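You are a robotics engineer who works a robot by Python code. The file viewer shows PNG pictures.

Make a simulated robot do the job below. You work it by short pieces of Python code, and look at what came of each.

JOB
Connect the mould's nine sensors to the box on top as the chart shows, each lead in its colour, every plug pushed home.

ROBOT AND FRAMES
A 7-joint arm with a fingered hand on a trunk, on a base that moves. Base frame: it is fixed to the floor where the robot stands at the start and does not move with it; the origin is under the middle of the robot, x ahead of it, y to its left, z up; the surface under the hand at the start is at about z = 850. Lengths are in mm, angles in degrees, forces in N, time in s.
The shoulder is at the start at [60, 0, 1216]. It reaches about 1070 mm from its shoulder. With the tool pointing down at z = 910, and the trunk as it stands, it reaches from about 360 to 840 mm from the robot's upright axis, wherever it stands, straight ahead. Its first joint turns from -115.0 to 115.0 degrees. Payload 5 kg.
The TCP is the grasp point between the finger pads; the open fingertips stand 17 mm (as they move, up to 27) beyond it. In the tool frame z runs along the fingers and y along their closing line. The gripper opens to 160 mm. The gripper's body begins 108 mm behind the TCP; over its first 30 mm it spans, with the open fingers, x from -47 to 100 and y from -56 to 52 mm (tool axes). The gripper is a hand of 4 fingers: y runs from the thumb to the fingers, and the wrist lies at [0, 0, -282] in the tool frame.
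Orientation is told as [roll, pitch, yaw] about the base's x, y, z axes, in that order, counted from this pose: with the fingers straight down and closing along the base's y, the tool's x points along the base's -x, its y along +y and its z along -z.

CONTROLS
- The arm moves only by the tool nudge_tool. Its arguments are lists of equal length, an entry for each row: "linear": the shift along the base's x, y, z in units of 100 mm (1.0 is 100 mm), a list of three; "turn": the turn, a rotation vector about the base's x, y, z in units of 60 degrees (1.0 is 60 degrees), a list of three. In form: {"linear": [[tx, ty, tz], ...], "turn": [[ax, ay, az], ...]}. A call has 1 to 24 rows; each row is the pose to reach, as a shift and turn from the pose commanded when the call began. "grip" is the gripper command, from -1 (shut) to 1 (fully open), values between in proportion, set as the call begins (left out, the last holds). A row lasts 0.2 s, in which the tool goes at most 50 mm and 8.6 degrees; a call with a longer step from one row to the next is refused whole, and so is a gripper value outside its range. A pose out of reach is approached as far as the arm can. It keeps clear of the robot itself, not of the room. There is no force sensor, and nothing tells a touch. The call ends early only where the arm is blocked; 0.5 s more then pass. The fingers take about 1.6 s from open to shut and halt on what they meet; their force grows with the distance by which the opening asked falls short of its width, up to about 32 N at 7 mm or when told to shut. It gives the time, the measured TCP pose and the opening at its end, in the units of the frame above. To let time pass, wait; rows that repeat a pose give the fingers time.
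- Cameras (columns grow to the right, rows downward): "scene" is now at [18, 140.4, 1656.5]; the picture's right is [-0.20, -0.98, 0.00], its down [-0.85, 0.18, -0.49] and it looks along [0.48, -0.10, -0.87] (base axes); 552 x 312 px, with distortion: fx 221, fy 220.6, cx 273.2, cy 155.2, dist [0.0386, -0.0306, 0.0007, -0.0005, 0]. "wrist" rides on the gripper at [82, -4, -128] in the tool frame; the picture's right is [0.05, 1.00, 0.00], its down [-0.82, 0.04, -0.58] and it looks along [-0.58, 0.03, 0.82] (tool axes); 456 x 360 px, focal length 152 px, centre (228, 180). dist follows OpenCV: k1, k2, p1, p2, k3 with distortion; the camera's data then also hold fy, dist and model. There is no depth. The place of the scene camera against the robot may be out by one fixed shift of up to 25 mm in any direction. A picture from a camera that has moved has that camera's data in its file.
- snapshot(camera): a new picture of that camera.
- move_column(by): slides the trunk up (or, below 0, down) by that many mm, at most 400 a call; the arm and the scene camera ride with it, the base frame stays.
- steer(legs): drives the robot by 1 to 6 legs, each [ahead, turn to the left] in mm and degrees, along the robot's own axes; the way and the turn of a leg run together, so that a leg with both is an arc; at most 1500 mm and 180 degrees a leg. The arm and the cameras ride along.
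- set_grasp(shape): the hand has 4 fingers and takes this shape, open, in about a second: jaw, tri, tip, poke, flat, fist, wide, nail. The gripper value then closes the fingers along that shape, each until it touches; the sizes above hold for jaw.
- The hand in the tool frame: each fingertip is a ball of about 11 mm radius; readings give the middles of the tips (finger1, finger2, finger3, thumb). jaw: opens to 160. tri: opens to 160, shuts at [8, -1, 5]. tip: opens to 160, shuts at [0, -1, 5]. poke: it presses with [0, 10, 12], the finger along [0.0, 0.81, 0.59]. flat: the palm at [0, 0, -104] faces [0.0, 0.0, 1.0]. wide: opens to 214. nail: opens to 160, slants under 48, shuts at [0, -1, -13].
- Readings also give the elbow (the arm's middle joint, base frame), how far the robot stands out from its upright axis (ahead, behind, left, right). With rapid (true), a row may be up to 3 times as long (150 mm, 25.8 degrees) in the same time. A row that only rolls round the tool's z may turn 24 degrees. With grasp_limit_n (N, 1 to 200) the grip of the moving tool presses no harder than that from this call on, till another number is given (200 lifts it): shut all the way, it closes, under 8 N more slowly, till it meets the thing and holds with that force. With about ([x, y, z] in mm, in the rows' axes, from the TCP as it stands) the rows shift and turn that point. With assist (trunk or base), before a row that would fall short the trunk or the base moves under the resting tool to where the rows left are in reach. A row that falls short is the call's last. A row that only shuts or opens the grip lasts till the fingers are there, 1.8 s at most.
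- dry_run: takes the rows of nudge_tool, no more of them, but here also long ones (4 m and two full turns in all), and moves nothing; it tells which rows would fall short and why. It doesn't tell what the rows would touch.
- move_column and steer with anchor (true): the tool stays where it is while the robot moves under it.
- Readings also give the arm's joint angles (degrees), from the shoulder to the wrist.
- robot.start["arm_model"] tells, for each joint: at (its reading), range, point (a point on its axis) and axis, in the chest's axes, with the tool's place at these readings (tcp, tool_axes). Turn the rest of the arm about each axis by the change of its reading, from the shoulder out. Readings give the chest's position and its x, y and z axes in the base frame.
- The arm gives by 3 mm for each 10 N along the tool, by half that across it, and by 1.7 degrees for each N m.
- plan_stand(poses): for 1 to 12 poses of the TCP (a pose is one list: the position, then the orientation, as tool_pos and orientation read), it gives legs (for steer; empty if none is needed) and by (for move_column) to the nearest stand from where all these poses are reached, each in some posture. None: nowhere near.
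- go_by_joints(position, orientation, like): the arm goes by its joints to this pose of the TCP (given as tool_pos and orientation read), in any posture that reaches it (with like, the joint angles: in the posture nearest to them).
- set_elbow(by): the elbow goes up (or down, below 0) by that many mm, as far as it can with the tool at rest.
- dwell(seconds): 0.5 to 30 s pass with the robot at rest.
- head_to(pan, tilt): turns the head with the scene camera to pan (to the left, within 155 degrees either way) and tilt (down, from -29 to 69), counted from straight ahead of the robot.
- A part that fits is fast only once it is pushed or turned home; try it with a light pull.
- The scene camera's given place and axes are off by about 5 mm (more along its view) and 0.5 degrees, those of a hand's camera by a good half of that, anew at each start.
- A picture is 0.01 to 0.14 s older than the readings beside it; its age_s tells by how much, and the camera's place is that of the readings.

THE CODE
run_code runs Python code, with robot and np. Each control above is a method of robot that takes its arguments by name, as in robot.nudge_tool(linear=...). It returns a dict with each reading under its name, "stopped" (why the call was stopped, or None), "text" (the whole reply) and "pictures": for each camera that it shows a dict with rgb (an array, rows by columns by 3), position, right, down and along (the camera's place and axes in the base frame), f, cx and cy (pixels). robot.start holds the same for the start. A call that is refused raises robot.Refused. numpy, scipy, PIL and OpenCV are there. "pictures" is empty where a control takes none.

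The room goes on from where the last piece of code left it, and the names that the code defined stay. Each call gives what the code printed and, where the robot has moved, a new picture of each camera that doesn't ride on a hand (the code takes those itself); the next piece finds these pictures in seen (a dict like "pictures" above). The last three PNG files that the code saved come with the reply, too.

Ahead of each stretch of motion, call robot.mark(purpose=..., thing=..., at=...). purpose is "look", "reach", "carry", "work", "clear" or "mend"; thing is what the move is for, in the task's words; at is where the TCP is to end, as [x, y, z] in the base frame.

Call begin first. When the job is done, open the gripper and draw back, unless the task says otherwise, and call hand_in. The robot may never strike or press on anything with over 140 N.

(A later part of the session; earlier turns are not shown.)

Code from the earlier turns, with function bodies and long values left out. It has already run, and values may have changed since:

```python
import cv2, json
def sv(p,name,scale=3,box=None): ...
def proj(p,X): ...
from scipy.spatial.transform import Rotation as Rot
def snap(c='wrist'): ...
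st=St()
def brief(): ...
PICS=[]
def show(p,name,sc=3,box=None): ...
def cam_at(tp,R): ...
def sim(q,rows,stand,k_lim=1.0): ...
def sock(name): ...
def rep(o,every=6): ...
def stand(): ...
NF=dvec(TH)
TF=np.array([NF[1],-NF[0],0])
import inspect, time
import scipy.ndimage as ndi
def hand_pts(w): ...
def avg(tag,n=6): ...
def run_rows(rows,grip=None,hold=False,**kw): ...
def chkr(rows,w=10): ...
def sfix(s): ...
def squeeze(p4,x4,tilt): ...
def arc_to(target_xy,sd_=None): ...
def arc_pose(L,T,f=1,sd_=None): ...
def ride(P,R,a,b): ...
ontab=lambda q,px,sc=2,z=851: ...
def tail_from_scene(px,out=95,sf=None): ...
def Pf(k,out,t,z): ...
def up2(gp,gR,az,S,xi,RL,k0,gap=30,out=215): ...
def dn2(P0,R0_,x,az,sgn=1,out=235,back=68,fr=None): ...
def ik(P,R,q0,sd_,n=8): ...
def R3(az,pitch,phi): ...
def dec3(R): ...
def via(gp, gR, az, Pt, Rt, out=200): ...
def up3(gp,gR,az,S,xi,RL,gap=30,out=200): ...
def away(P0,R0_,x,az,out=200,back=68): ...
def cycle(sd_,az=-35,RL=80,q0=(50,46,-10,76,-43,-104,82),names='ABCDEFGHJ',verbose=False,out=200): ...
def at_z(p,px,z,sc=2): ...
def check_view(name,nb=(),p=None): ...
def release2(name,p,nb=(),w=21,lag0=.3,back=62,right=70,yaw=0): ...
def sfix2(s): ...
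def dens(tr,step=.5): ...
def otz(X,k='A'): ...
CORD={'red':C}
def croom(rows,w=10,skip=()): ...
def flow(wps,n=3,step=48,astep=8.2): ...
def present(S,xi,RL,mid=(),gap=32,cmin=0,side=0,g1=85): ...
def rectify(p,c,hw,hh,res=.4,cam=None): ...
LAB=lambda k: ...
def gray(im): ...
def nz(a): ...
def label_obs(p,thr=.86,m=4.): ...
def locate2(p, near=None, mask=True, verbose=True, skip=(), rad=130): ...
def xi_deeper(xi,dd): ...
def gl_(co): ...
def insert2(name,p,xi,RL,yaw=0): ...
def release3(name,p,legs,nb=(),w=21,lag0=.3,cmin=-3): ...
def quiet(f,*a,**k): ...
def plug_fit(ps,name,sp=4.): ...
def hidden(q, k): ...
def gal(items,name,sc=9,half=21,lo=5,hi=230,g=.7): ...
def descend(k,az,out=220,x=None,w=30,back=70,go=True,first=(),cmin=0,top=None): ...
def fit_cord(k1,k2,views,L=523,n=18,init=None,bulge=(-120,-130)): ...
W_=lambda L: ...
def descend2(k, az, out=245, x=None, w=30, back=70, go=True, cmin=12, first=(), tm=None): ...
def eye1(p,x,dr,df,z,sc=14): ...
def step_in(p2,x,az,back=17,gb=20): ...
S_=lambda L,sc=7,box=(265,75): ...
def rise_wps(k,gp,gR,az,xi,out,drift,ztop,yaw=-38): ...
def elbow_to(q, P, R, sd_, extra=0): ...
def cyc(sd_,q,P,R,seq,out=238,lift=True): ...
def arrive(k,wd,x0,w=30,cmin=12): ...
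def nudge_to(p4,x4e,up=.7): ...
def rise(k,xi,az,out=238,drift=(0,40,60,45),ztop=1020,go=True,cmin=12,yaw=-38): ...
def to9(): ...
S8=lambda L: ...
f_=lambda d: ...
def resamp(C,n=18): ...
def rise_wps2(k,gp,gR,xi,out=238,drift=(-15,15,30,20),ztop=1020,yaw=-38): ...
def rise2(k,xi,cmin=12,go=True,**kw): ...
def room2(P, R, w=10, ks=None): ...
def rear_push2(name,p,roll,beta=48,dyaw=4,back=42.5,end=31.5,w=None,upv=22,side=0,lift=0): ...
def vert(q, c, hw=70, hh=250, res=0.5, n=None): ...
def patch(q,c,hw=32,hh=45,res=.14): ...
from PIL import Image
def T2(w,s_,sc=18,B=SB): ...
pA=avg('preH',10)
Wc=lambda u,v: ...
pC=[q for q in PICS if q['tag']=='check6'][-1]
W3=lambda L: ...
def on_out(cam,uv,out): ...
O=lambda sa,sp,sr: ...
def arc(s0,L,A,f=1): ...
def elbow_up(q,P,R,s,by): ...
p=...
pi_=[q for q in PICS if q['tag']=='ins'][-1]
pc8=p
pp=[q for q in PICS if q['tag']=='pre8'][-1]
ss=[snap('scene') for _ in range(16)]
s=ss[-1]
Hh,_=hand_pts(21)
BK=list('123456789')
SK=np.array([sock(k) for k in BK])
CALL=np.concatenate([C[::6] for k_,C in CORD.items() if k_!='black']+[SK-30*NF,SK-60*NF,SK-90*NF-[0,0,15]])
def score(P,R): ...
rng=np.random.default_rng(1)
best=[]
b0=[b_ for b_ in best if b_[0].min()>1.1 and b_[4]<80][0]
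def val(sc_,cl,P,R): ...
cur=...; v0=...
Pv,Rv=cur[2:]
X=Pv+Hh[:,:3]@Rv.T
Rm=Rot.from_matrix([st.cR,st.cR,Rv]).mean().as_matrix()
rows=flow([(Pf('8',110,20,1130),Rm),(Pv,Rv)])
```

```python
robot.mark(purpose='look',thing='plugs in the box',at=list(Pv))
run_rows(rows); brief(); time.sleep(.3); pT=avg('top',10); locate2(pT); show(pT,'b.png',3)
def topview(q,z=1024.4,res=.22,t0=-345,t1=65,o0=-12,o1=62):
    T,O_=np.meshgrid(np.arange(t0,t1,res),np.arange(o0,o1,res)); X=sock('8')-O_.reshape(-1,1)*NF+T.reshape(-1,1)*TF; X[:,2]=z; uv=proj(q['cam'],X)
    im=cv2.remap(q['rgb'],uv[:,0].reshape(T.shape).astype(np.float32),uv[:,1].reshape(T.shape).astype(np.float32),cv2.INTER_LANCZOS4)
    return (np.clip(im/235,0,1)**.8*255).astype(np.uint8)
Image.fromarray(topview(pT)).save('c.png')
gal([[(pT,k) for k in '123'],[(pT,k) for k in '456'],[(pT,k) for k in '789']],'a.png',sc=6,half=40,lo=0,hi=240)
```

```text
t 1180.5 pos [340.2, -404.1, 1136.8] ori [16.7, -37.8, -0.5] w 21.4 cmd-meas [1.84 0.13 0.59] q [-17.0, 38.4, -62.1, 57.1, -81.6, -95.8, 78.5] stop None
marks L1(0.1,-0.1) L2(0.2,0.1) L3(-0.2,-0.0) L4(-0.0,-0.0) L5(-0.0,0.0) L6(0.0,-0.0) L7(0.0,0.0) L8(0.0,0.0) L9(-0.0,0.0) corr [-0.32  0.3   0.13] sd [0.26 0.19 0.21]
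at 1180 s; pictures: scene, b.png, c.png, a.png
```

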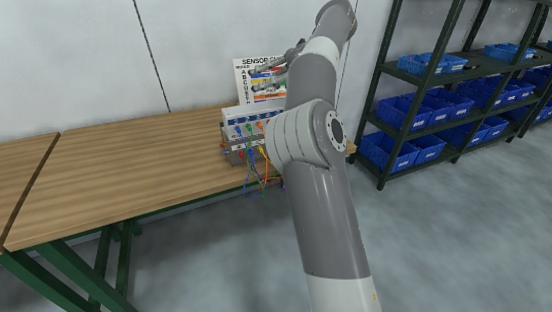

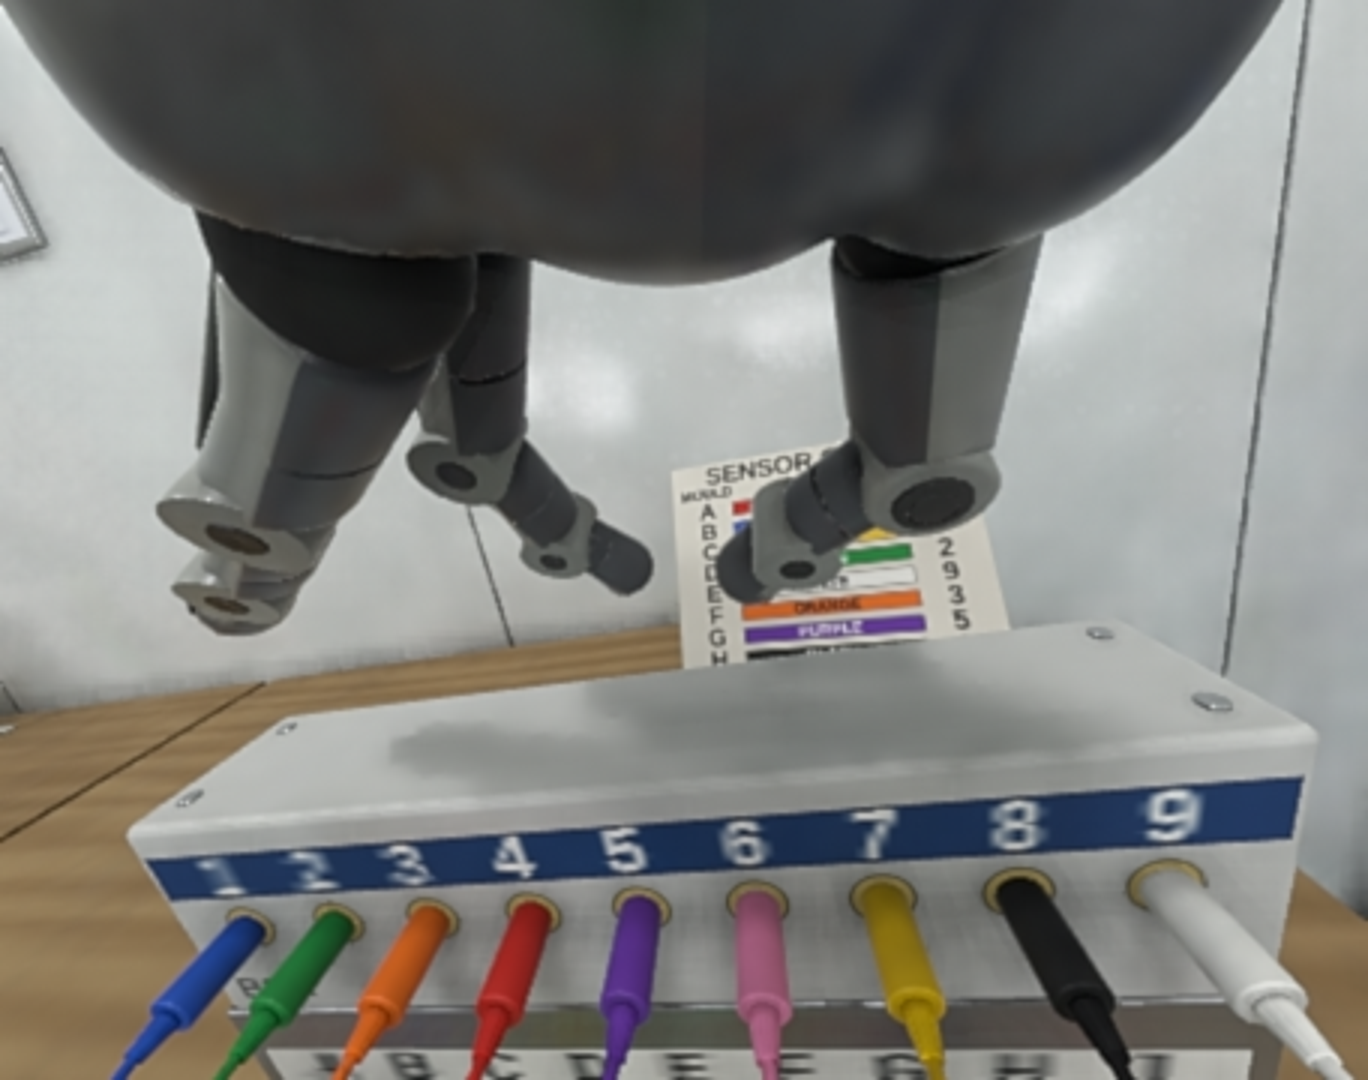

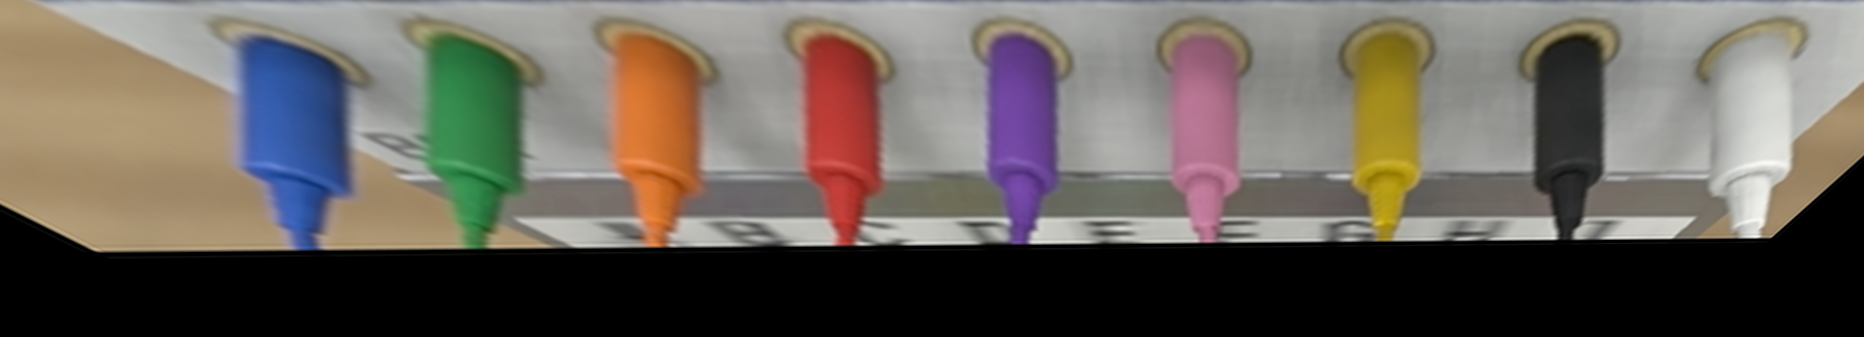

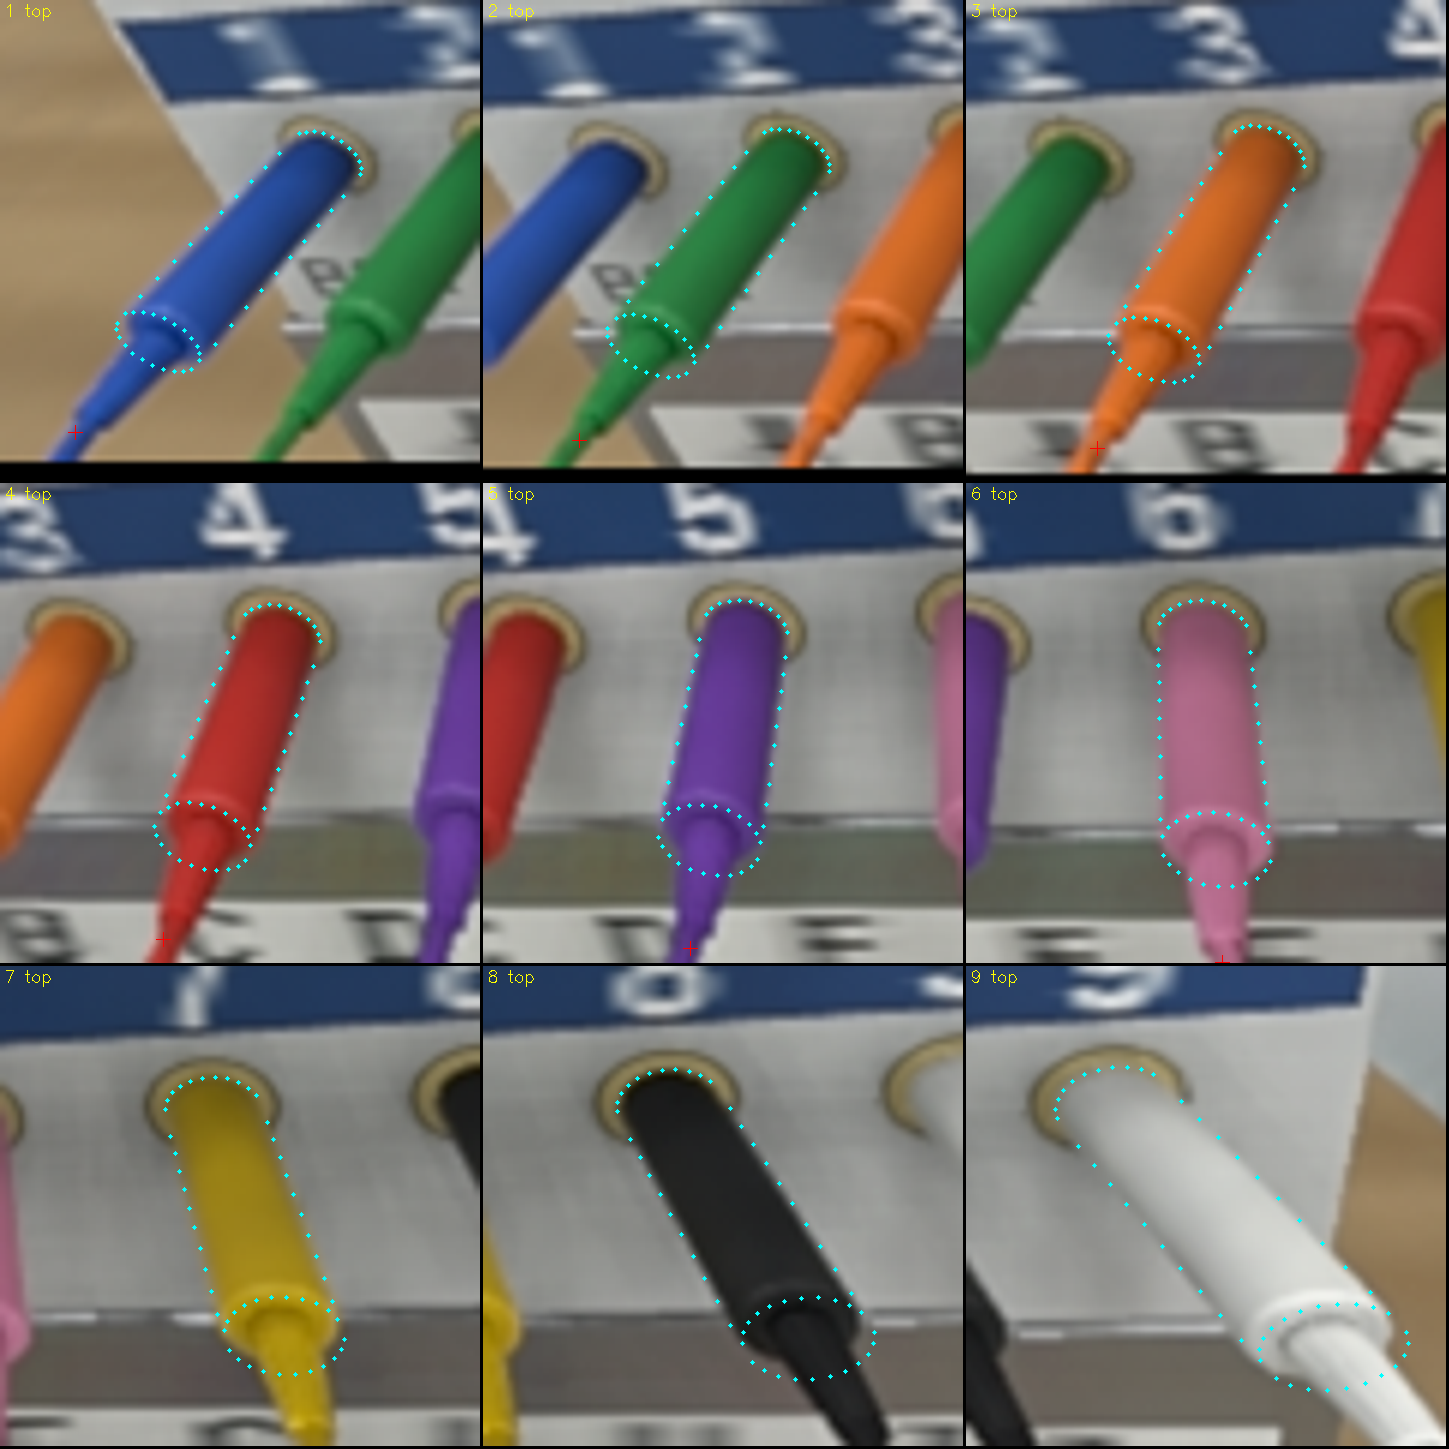

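```python
pT=avg('top',24); locate2(pT,verbose=False)
rows_=[];res=[]
for k_ in BK:
    S_=sock(k_); cam=pT['cam']; v=cam['position']-(S_-28*NF); v-=(v@NF)*NF; v/=np.linalg.norm(v); w_=np.cross(NF,v); w_*=np.sign(w_@TF)
    # unroll the visible side of the body: angle against distance from the face
    A_,O_=np.meshgrid(np.radians(np.arange(-60,60,1.)),np.arange(-4,36,.08)); X=S_-O_.reshape(-1,1)*NF+6.8*(np.cos(A_).reshape(-1,1)*v+np.sin(A_).reshape(-1,1)*w_); uv=proj(cam,X)
    im=cv2.remap(pT['rgb'],uv[:,0].reshape(A_.shape).astype(np.float32),uv[:,1].reshape(A_.shape).astype(np.float32),cv2.INTER_CUBIC).astype(float)
    g=ndi.gaussian_filter1d(im[:,35:85].mean((1,2)),2); o_=O_[:,0]; sel=(o_>24)&(o_<31); dg=np.gradient(g)
    pk=o_[sel][g[sel].argmax()]; ed=o_[sel][dg[sel].argmin()]
    chroma=ndi.gaussian_filter1d(im[:,35:85].mean(1),2,axis=0); s2=(o_>-1)&(o_<4); fe=o_[s2][np.linalg.norm(np.gradient(chroma,axis=0),axis=1)[s2].argmax()]
    z,rms,sd=plug_fit([pT],k_); print(k_,'rim highlight %.2f rim edge %.2f front edge %.2f'%(pk,ed,fe),'fit yaw %.1f'%z[3])
    rows_.append(np.pad((np.clip(im/max(im[50:].max(),90),0,1)**.8*255).astype(np.uint8),((0,0),(0,6),(0,0))))
im=np.hstack(rows_); 
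for o1 in (0,28): im[int((o1+4)/.08),::4]=(0,255,255)
Image.fromarray(im).resize((im.shape[1]*3//2,im.shape[0]*3//2)).save('a.png')
Image.fromarray(np.vstack([topview(pT,res=.11,t0=-305,t1=-100,o0=-10,o1=42),topview(pT,res=.11,t0=-145,t1=60,o0=-10,o1=42)])).save('b.png')
```

```text
1 rim highlight 27.76 rim edge 28.72 front edge 0.64 fit yaw -0.8
2 rim highlight 27.68 rim edge 28.80 front edge 0.40 fit yaw 0.5
3 rim highlight 27.28 rim edge 28.64 front edge 0.24 fit yaw -2.7
4 rim highlight 27.36 rim edge 28.16 front edge 0.32 fit yaw 0.3
5 rim highlight 27.12 rim edge 27.92 front edge 0.16 fit yaw -0.4
6 rim highlight 28.16 rim edge 29.68 front edge 0.56 fit yaw 2.5
7 rim highlight 27.52 rim edge 29.20 front edge 0.00 fit yaw 0.8
8 rim highlight 26.96 rim edge 27.60 front edge 0.24 fit yaw 0.8
9 rim highlight 27.44 rim edge 29.04 front edge 0.72 fit yaw 3.4
at 1180 s; pictures: a.png, b.png
```

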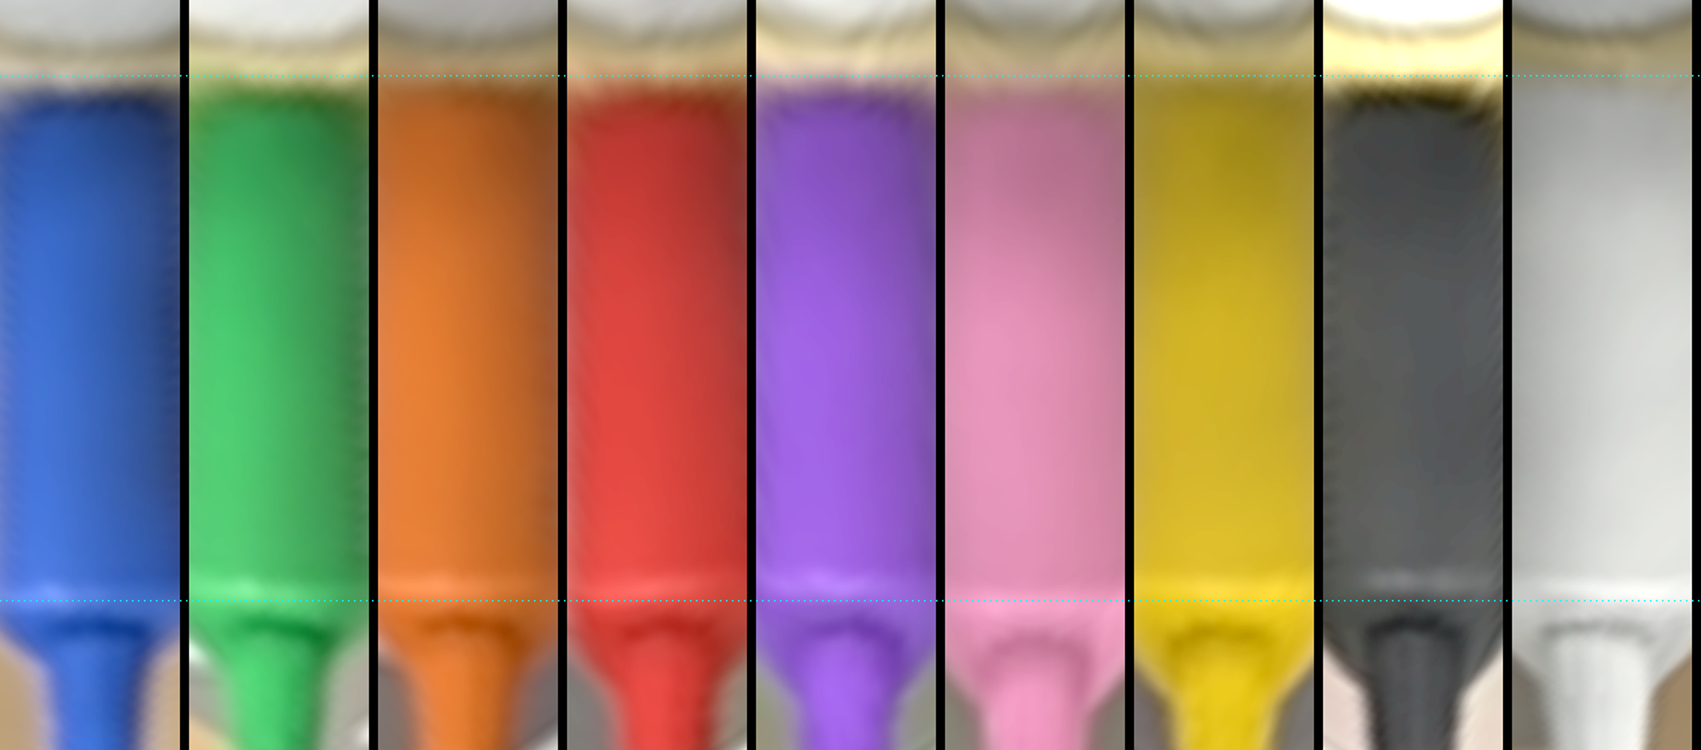

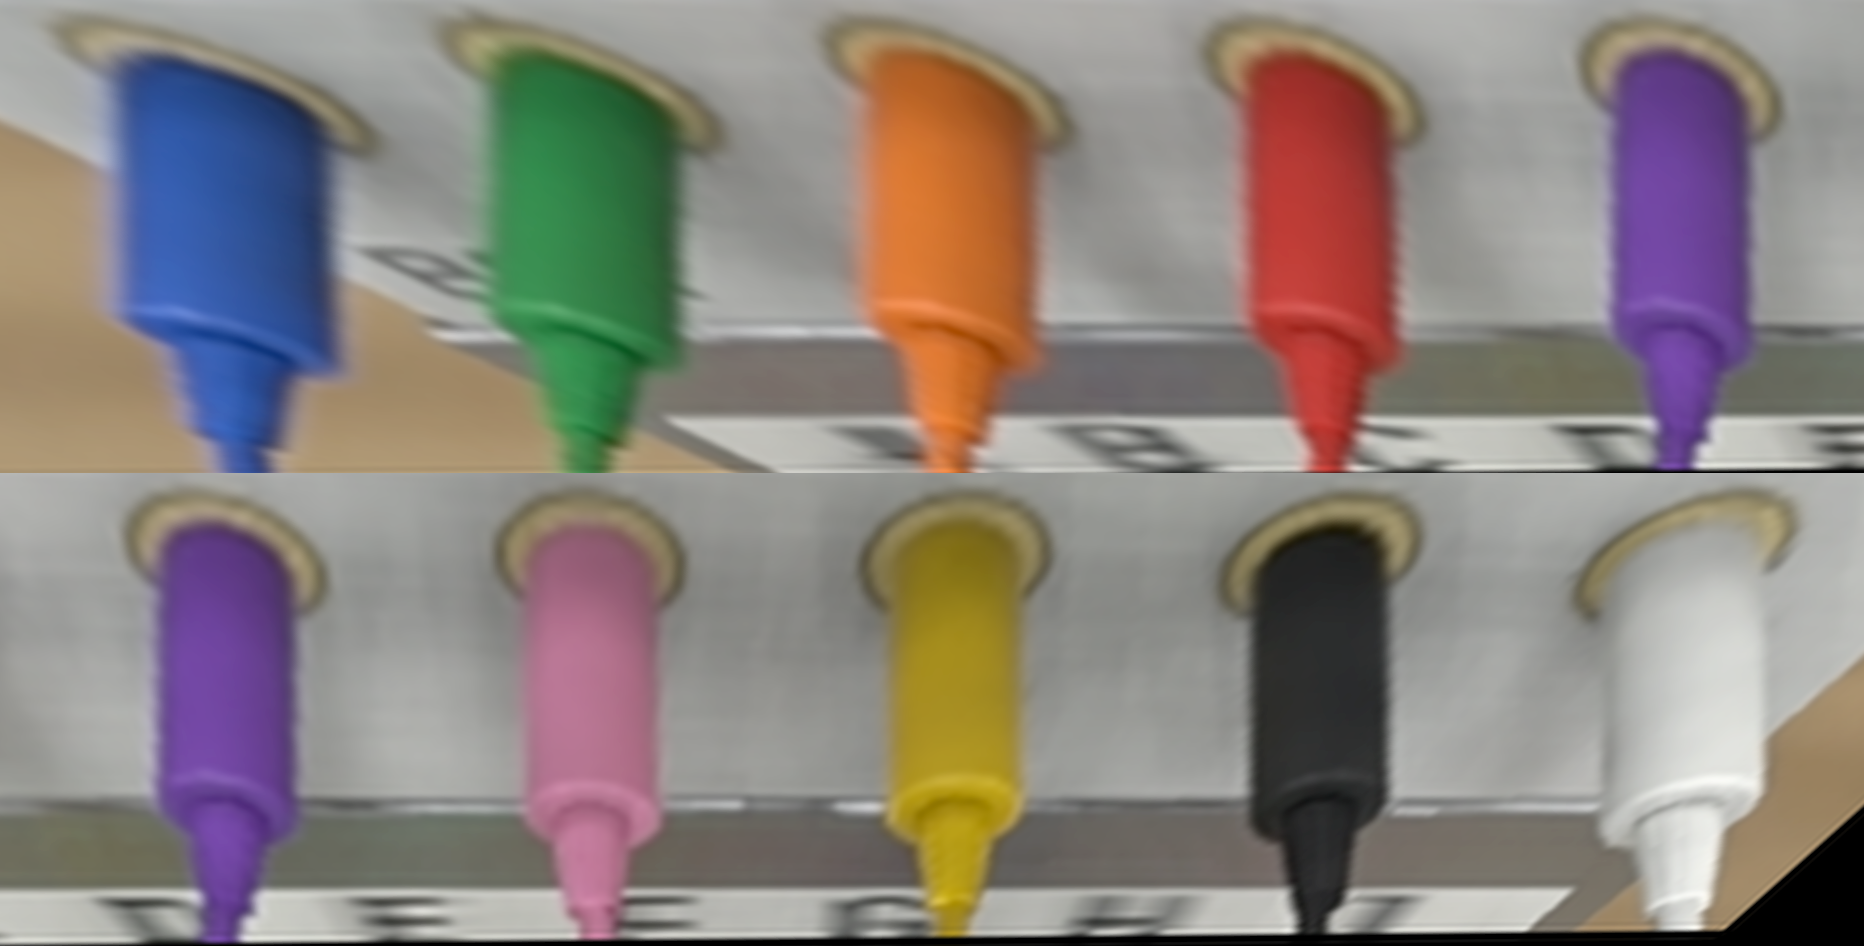

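```python
def faceview(q,k,out,half=13,res=.07,lo=0,hi=235):
    T,Z=np.meshgrid(np.arange(-half,half,res),np.arange(half,-half,-res)); X=sock(k)-out*NF+T.reshape(-1,1)*TF+Z.reshape(-1,1)*np.array([0,0,1.]); uv=proj(q['cam'],X)
    im=cv2.remap(q['rgb'],uv[:,0].reshape(T.shape).astype(np.float32),uv[:,1].reshape(T.shape).astype(np.float32),cv2.INTER_LANCZOS4)
    im=(np.clip((im.astype(float)-lo)/(hi-lo),0,1)**.8*255).astype(np.uint8); c=im.shape[0]//2
    for r_ in ((7,4) if out>5 else (10.5,)):
        for a_ in np.radians(np.arange(0,360,15)): cv2.circle(im,(int(c+r_/res*np.cos(a_)),int(c+r_/res*np.sin(a_))),1,(0,255,255),-1)
    cv2.putText(im,'%s %s %d'%(k,q['tag'],out),(4,14),0,.5,(255,255,0),1); return np.pad(im,((0,3),(0,3),(0,0)))
pi26=[q for q in PICS if q['tag']=='ins'][-6]
R_=[np.hstack([faceview(q,k_,28) for q,k_ in its]) for its in ([(pC,'5'),(pC,'6'),(pp,'5'),(pp,'6'),(pp,'4')],[(pT,'4'),(pT,'5'),(pT,'6'),(pT,'7'),(pT,'8')])]
R_.append(np.hstack([faceview(pT,k_,0) for k_ in '45678']))
Image.fromarray(np.vstack(R_)).save('a.png'); print(otz(pC['cam']['position'],'6'),otz(pp['cam']['position'],'6'))
```

```text
[[ 287.   90. 1018.]] [[ 288.   72. 1022.]]
at 1180 s; pictures: a.png
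```

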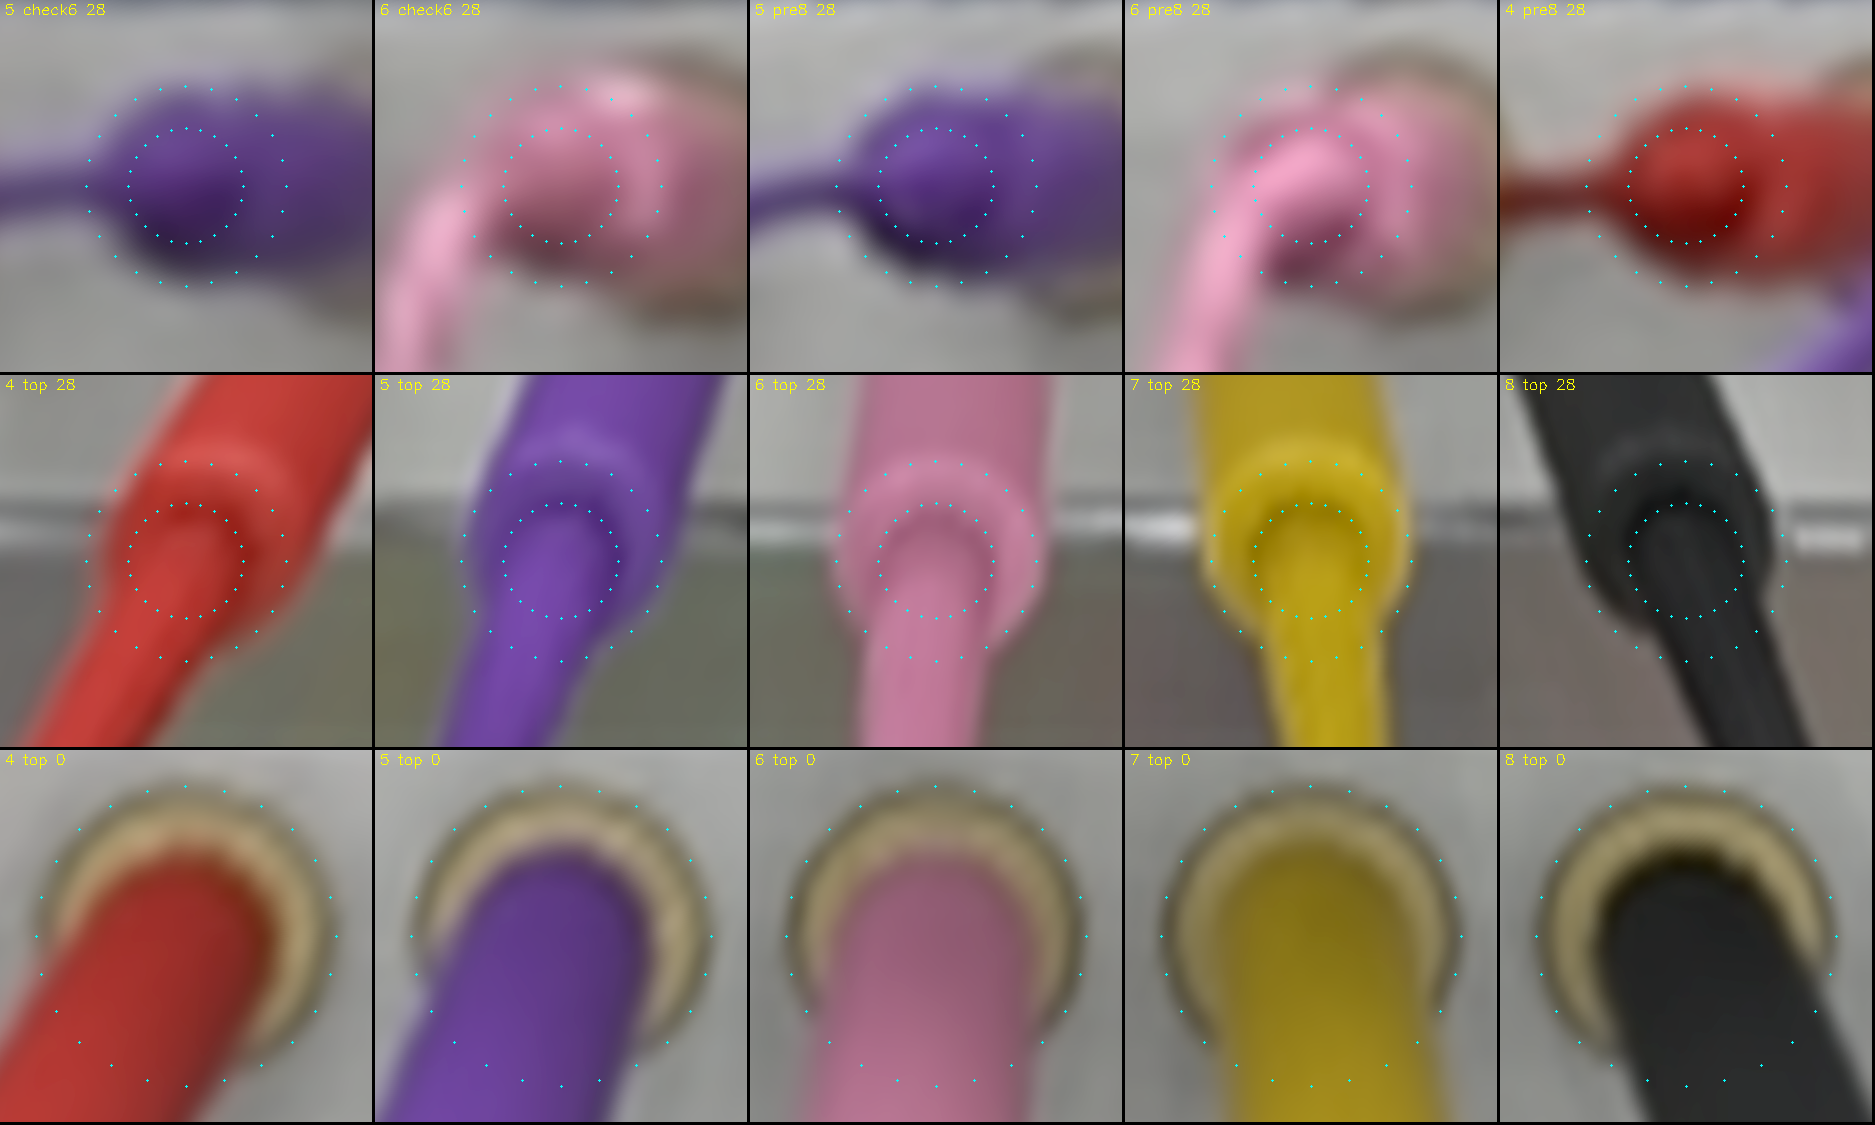

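```python
INS=[q for q in PICS if q['tag'] in('ins','eased')][-7:]; print([(q['tag'],otz(q['cam']['position'],'6')[0].tolist()) for q in INS],otz(pc8['cam']['position'],'6'))
R_=[np.hstack([faceview(q,k_,28,half=14,res=.08) for q in (INS[0],INS[2],INS[4],INS[5],pc8)]) for k_ in '765']
Image.fromarray(np.vstack(R_)).save('a.png')
```

```text
[('ins', [190.0, 157.0, 1015.0]), ('ins', [178.0, 158.0, 1014.0]), ('ins', [176.0, 159.0, 1015.0]), ('ins', [169.0, 159.0, 1014.0]), ('ins', [162.0, 160.0, 1015.0]), ('ins', [161.0, 160.0, 1016.0]), ('eased', [162.0, 159.0, 1016.0])] [[ 271.  197. 1026.]]
at 1180 s; pictures: a.png
```

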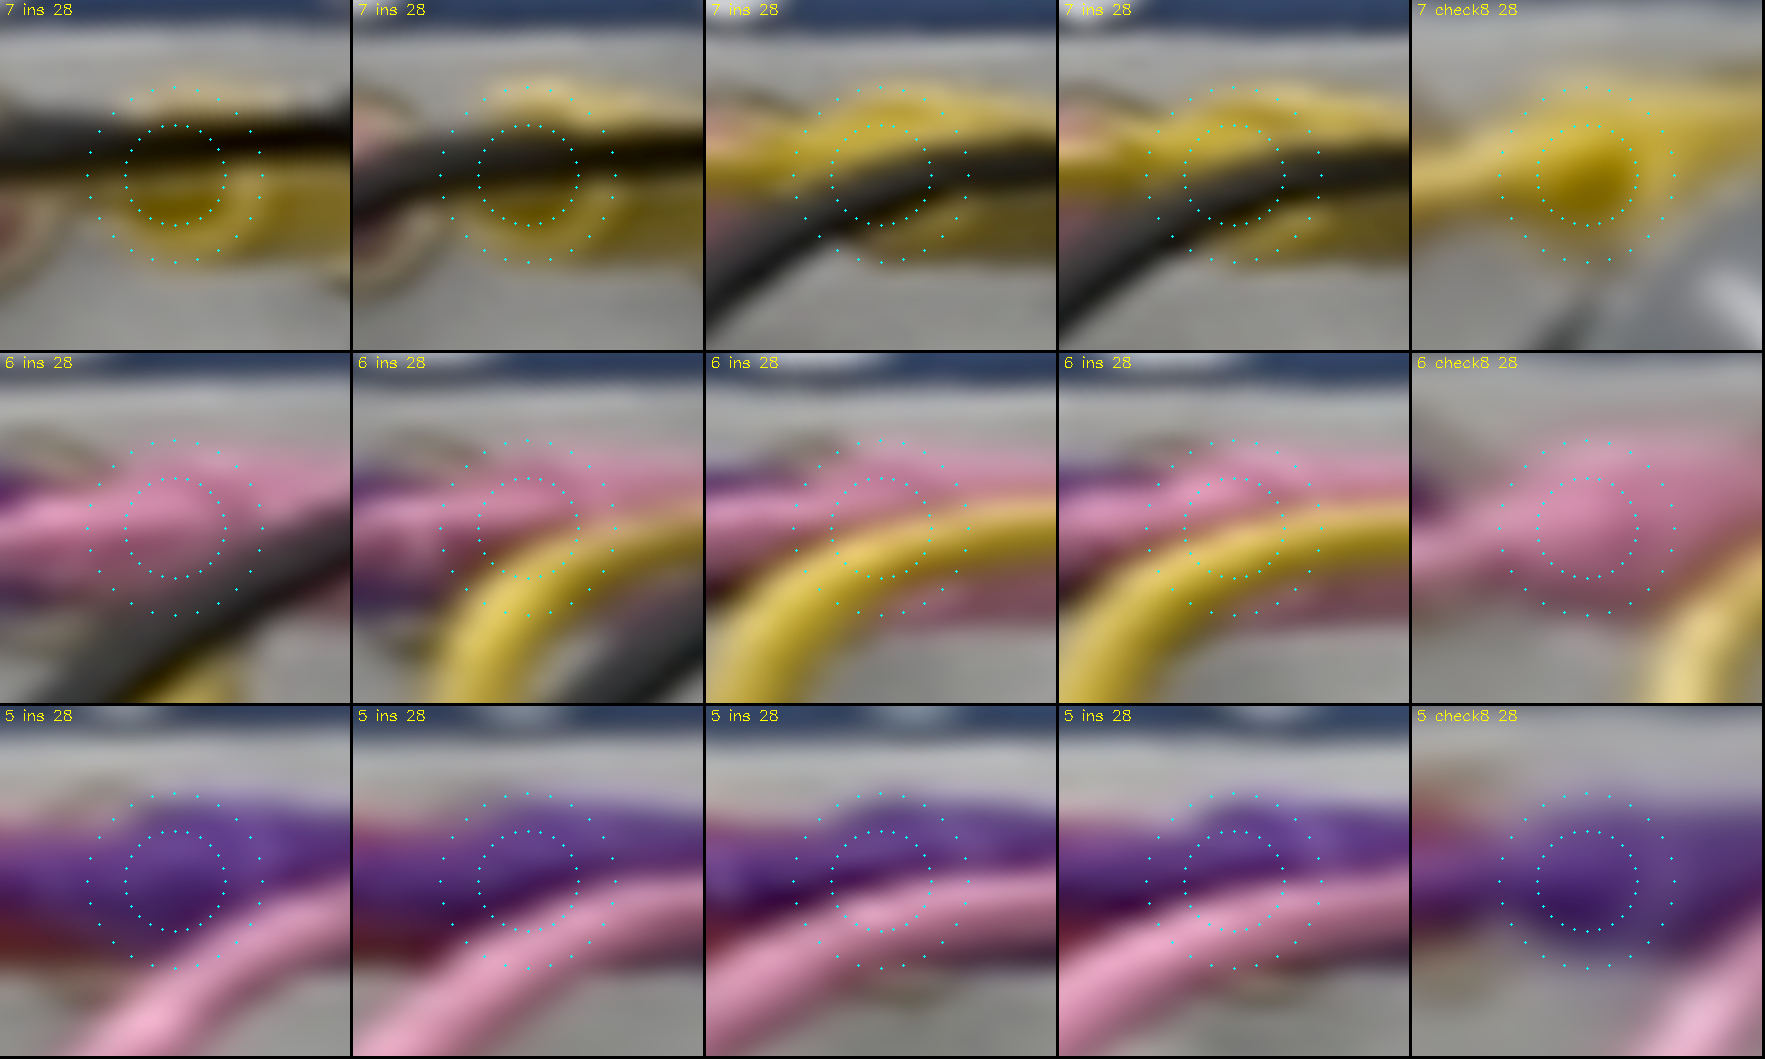

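```python
def unroll(q,k_):
    S_=sock(k_); cam=q['cam']; v=cam['position']-(S_-28*NF); v-=(v@NF)*NF; v/=np.linalg.norm(v); w_=np.cross(NF,v)
    A_,O_=np.meshgrid(np.radians(np.arange(-60,60,1.)),np.arange(-6,38,.14)); X=S_-O_.reshape(-1,1)*NF+6.8*(np.cos(A_).reshape(-1,1)*v+np.sin(A_).reshape(-1,1)*w_); uv=proj(cam,X)
    im=cv2.remap(q['rgb'],uv[:,0].reshape(A_.shape).astype(np.float32),uv[:,1].reshape(A_.shape).astype(np.float32),cv2.INTER_CUBIC).astype(float)
    im=(np.clip(im/max(np.percentile(im[60:],99.5),80),0,1)**.8*255).astype(np.uint8)
    for o1 in (0,28): im[int((o1+6)/.14),::4]=(0,255,255)
    cv2.putText(im,k_,(4,14),0,.5,(255,255,0),1); return np.pad(im,((0,4),(0,6),(0,0)))
im=np.vstack([np.hstack([unroll(q,k_) for k_ in 'ABCDEFGHJ']) for q in (INS[0],INS[2],INS[5])])
Image.fromarray(im).resize((im.shape[1]*3//2,im.shape[0]*3//2)).save('a.png')
```

```text
at 1180 s; pictures: a.png
```

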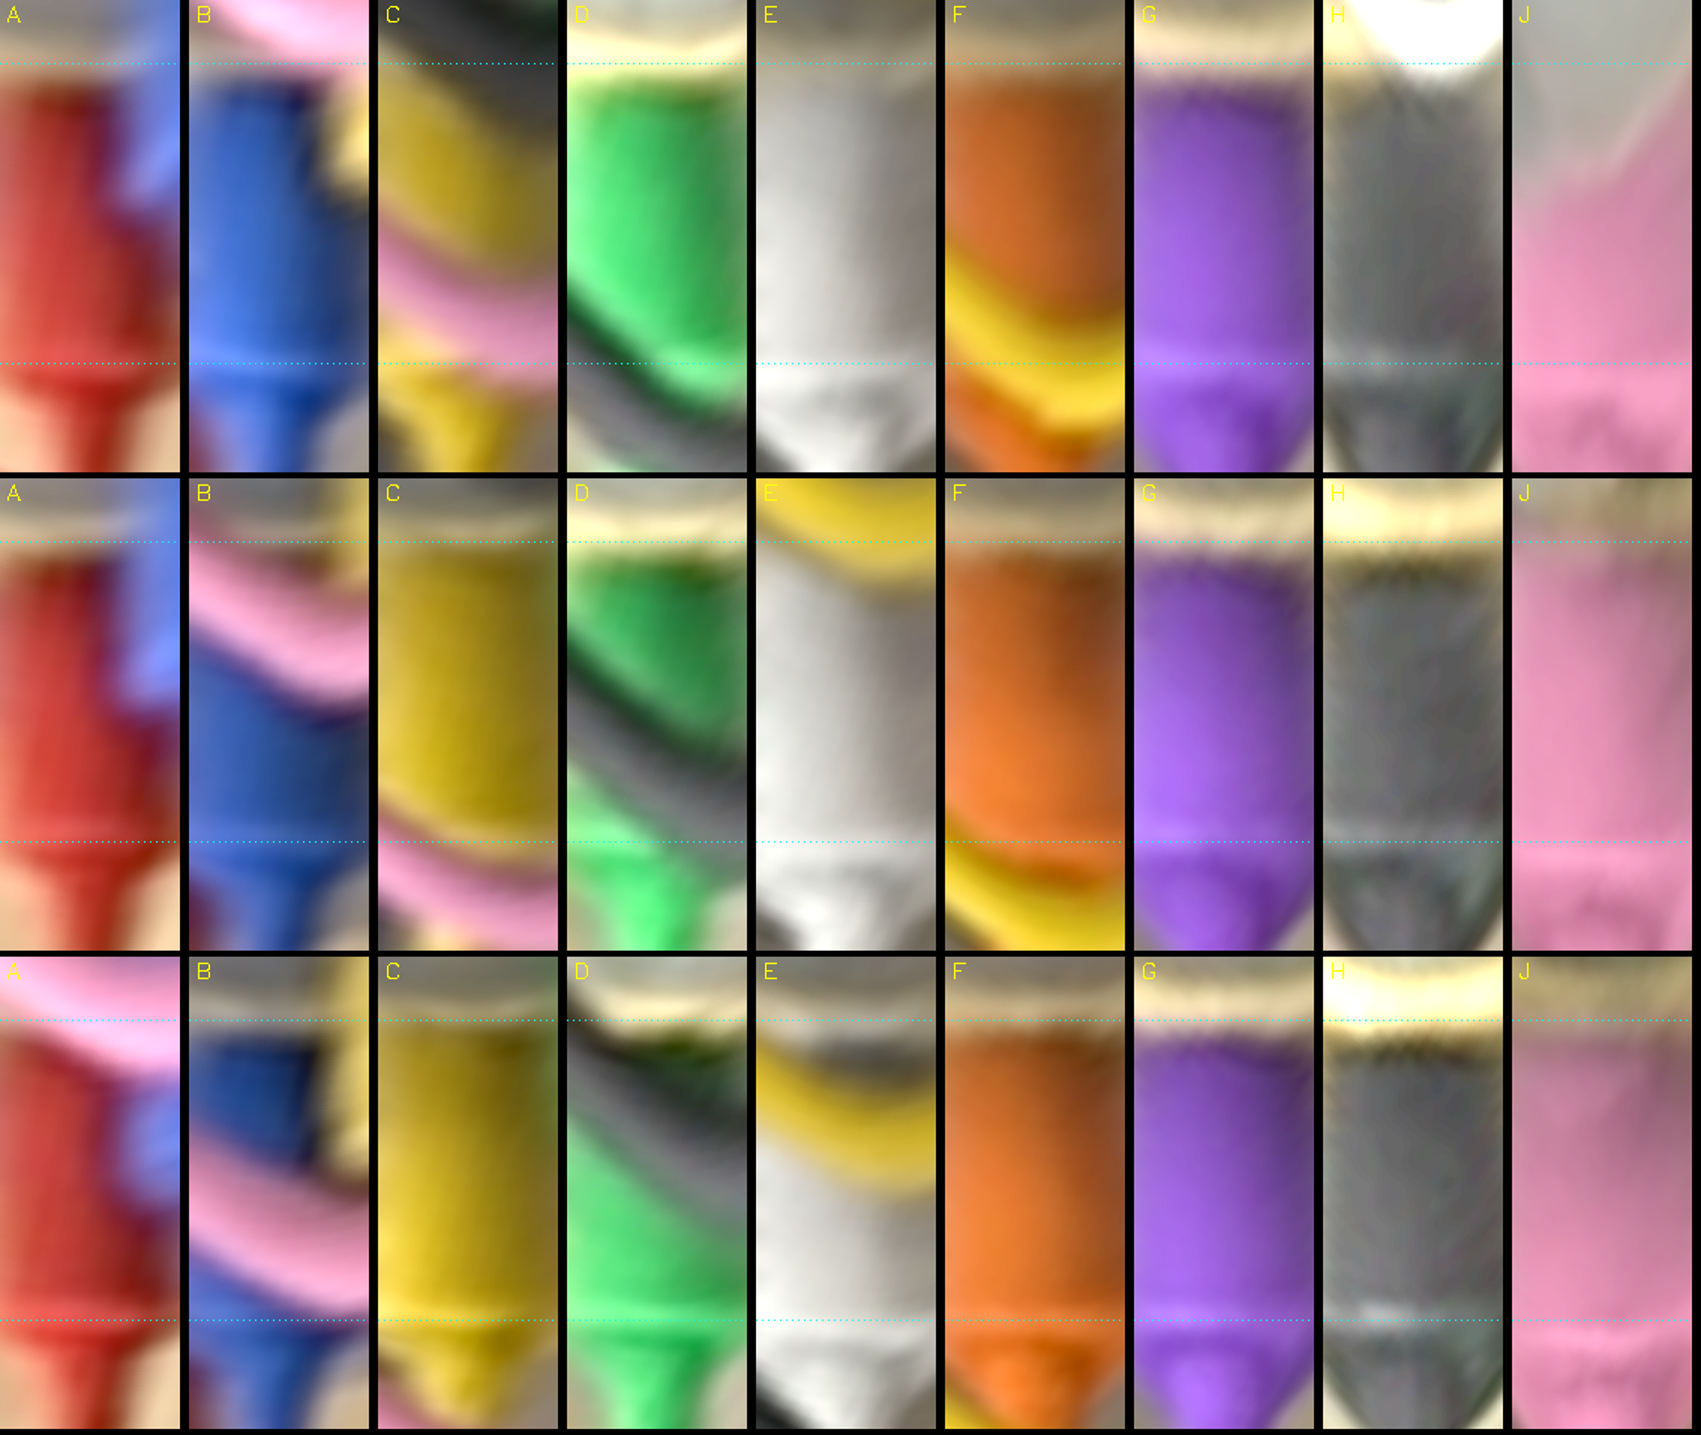

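```python
I6=[q for q in PICS if q['tag']=='ins' and 'nobs' in q and abs(otz(q['ep'],'6')[0][1])<15 and q['ep'][2]>1000]
ups=[q for q in PICS if q['tag']=='up']
for q in ups[-3:]: locate2(q,verbose=True)
cands=[ups[-4],pA,I6[-1],ups[-2],ups[-1],pp,INS[2],INS[5]]
for q in cands: print(q['tag'],otz(q['cam']['position'],'J')[0],hidden(q,'J'))
gal([[(q,'J') for q in cands[:4]],[(q,'J') for q in cands[4:]],[(q,'H') for q in cands[4:]]],'a.png',sc=8,half=28,lo=0,hi=240,g=0)
```

```text
marks  corr [0. 0. 0.] sd [0.8 0.8 0.8]
marks  corr [0. 0. 0.] sd [0.8 0.8 0.8]
marks  corr [0. 0. 0.] sd [0.8 0.8 0.8]
up [ 370. -125.  880.] False
preH [ 365. -127.  809.] False
ins [ 177.  -91. 1006.] True
up [ 372. -178.  770.] False
up [ 389.  -70. 1021.] True
pre8 [ 288.  -48. 1022.] True
ins [ 176.   39. 1015.] True
ins [ 161.   40. 1016.] True
at 1180 s; pictures: a.png
```

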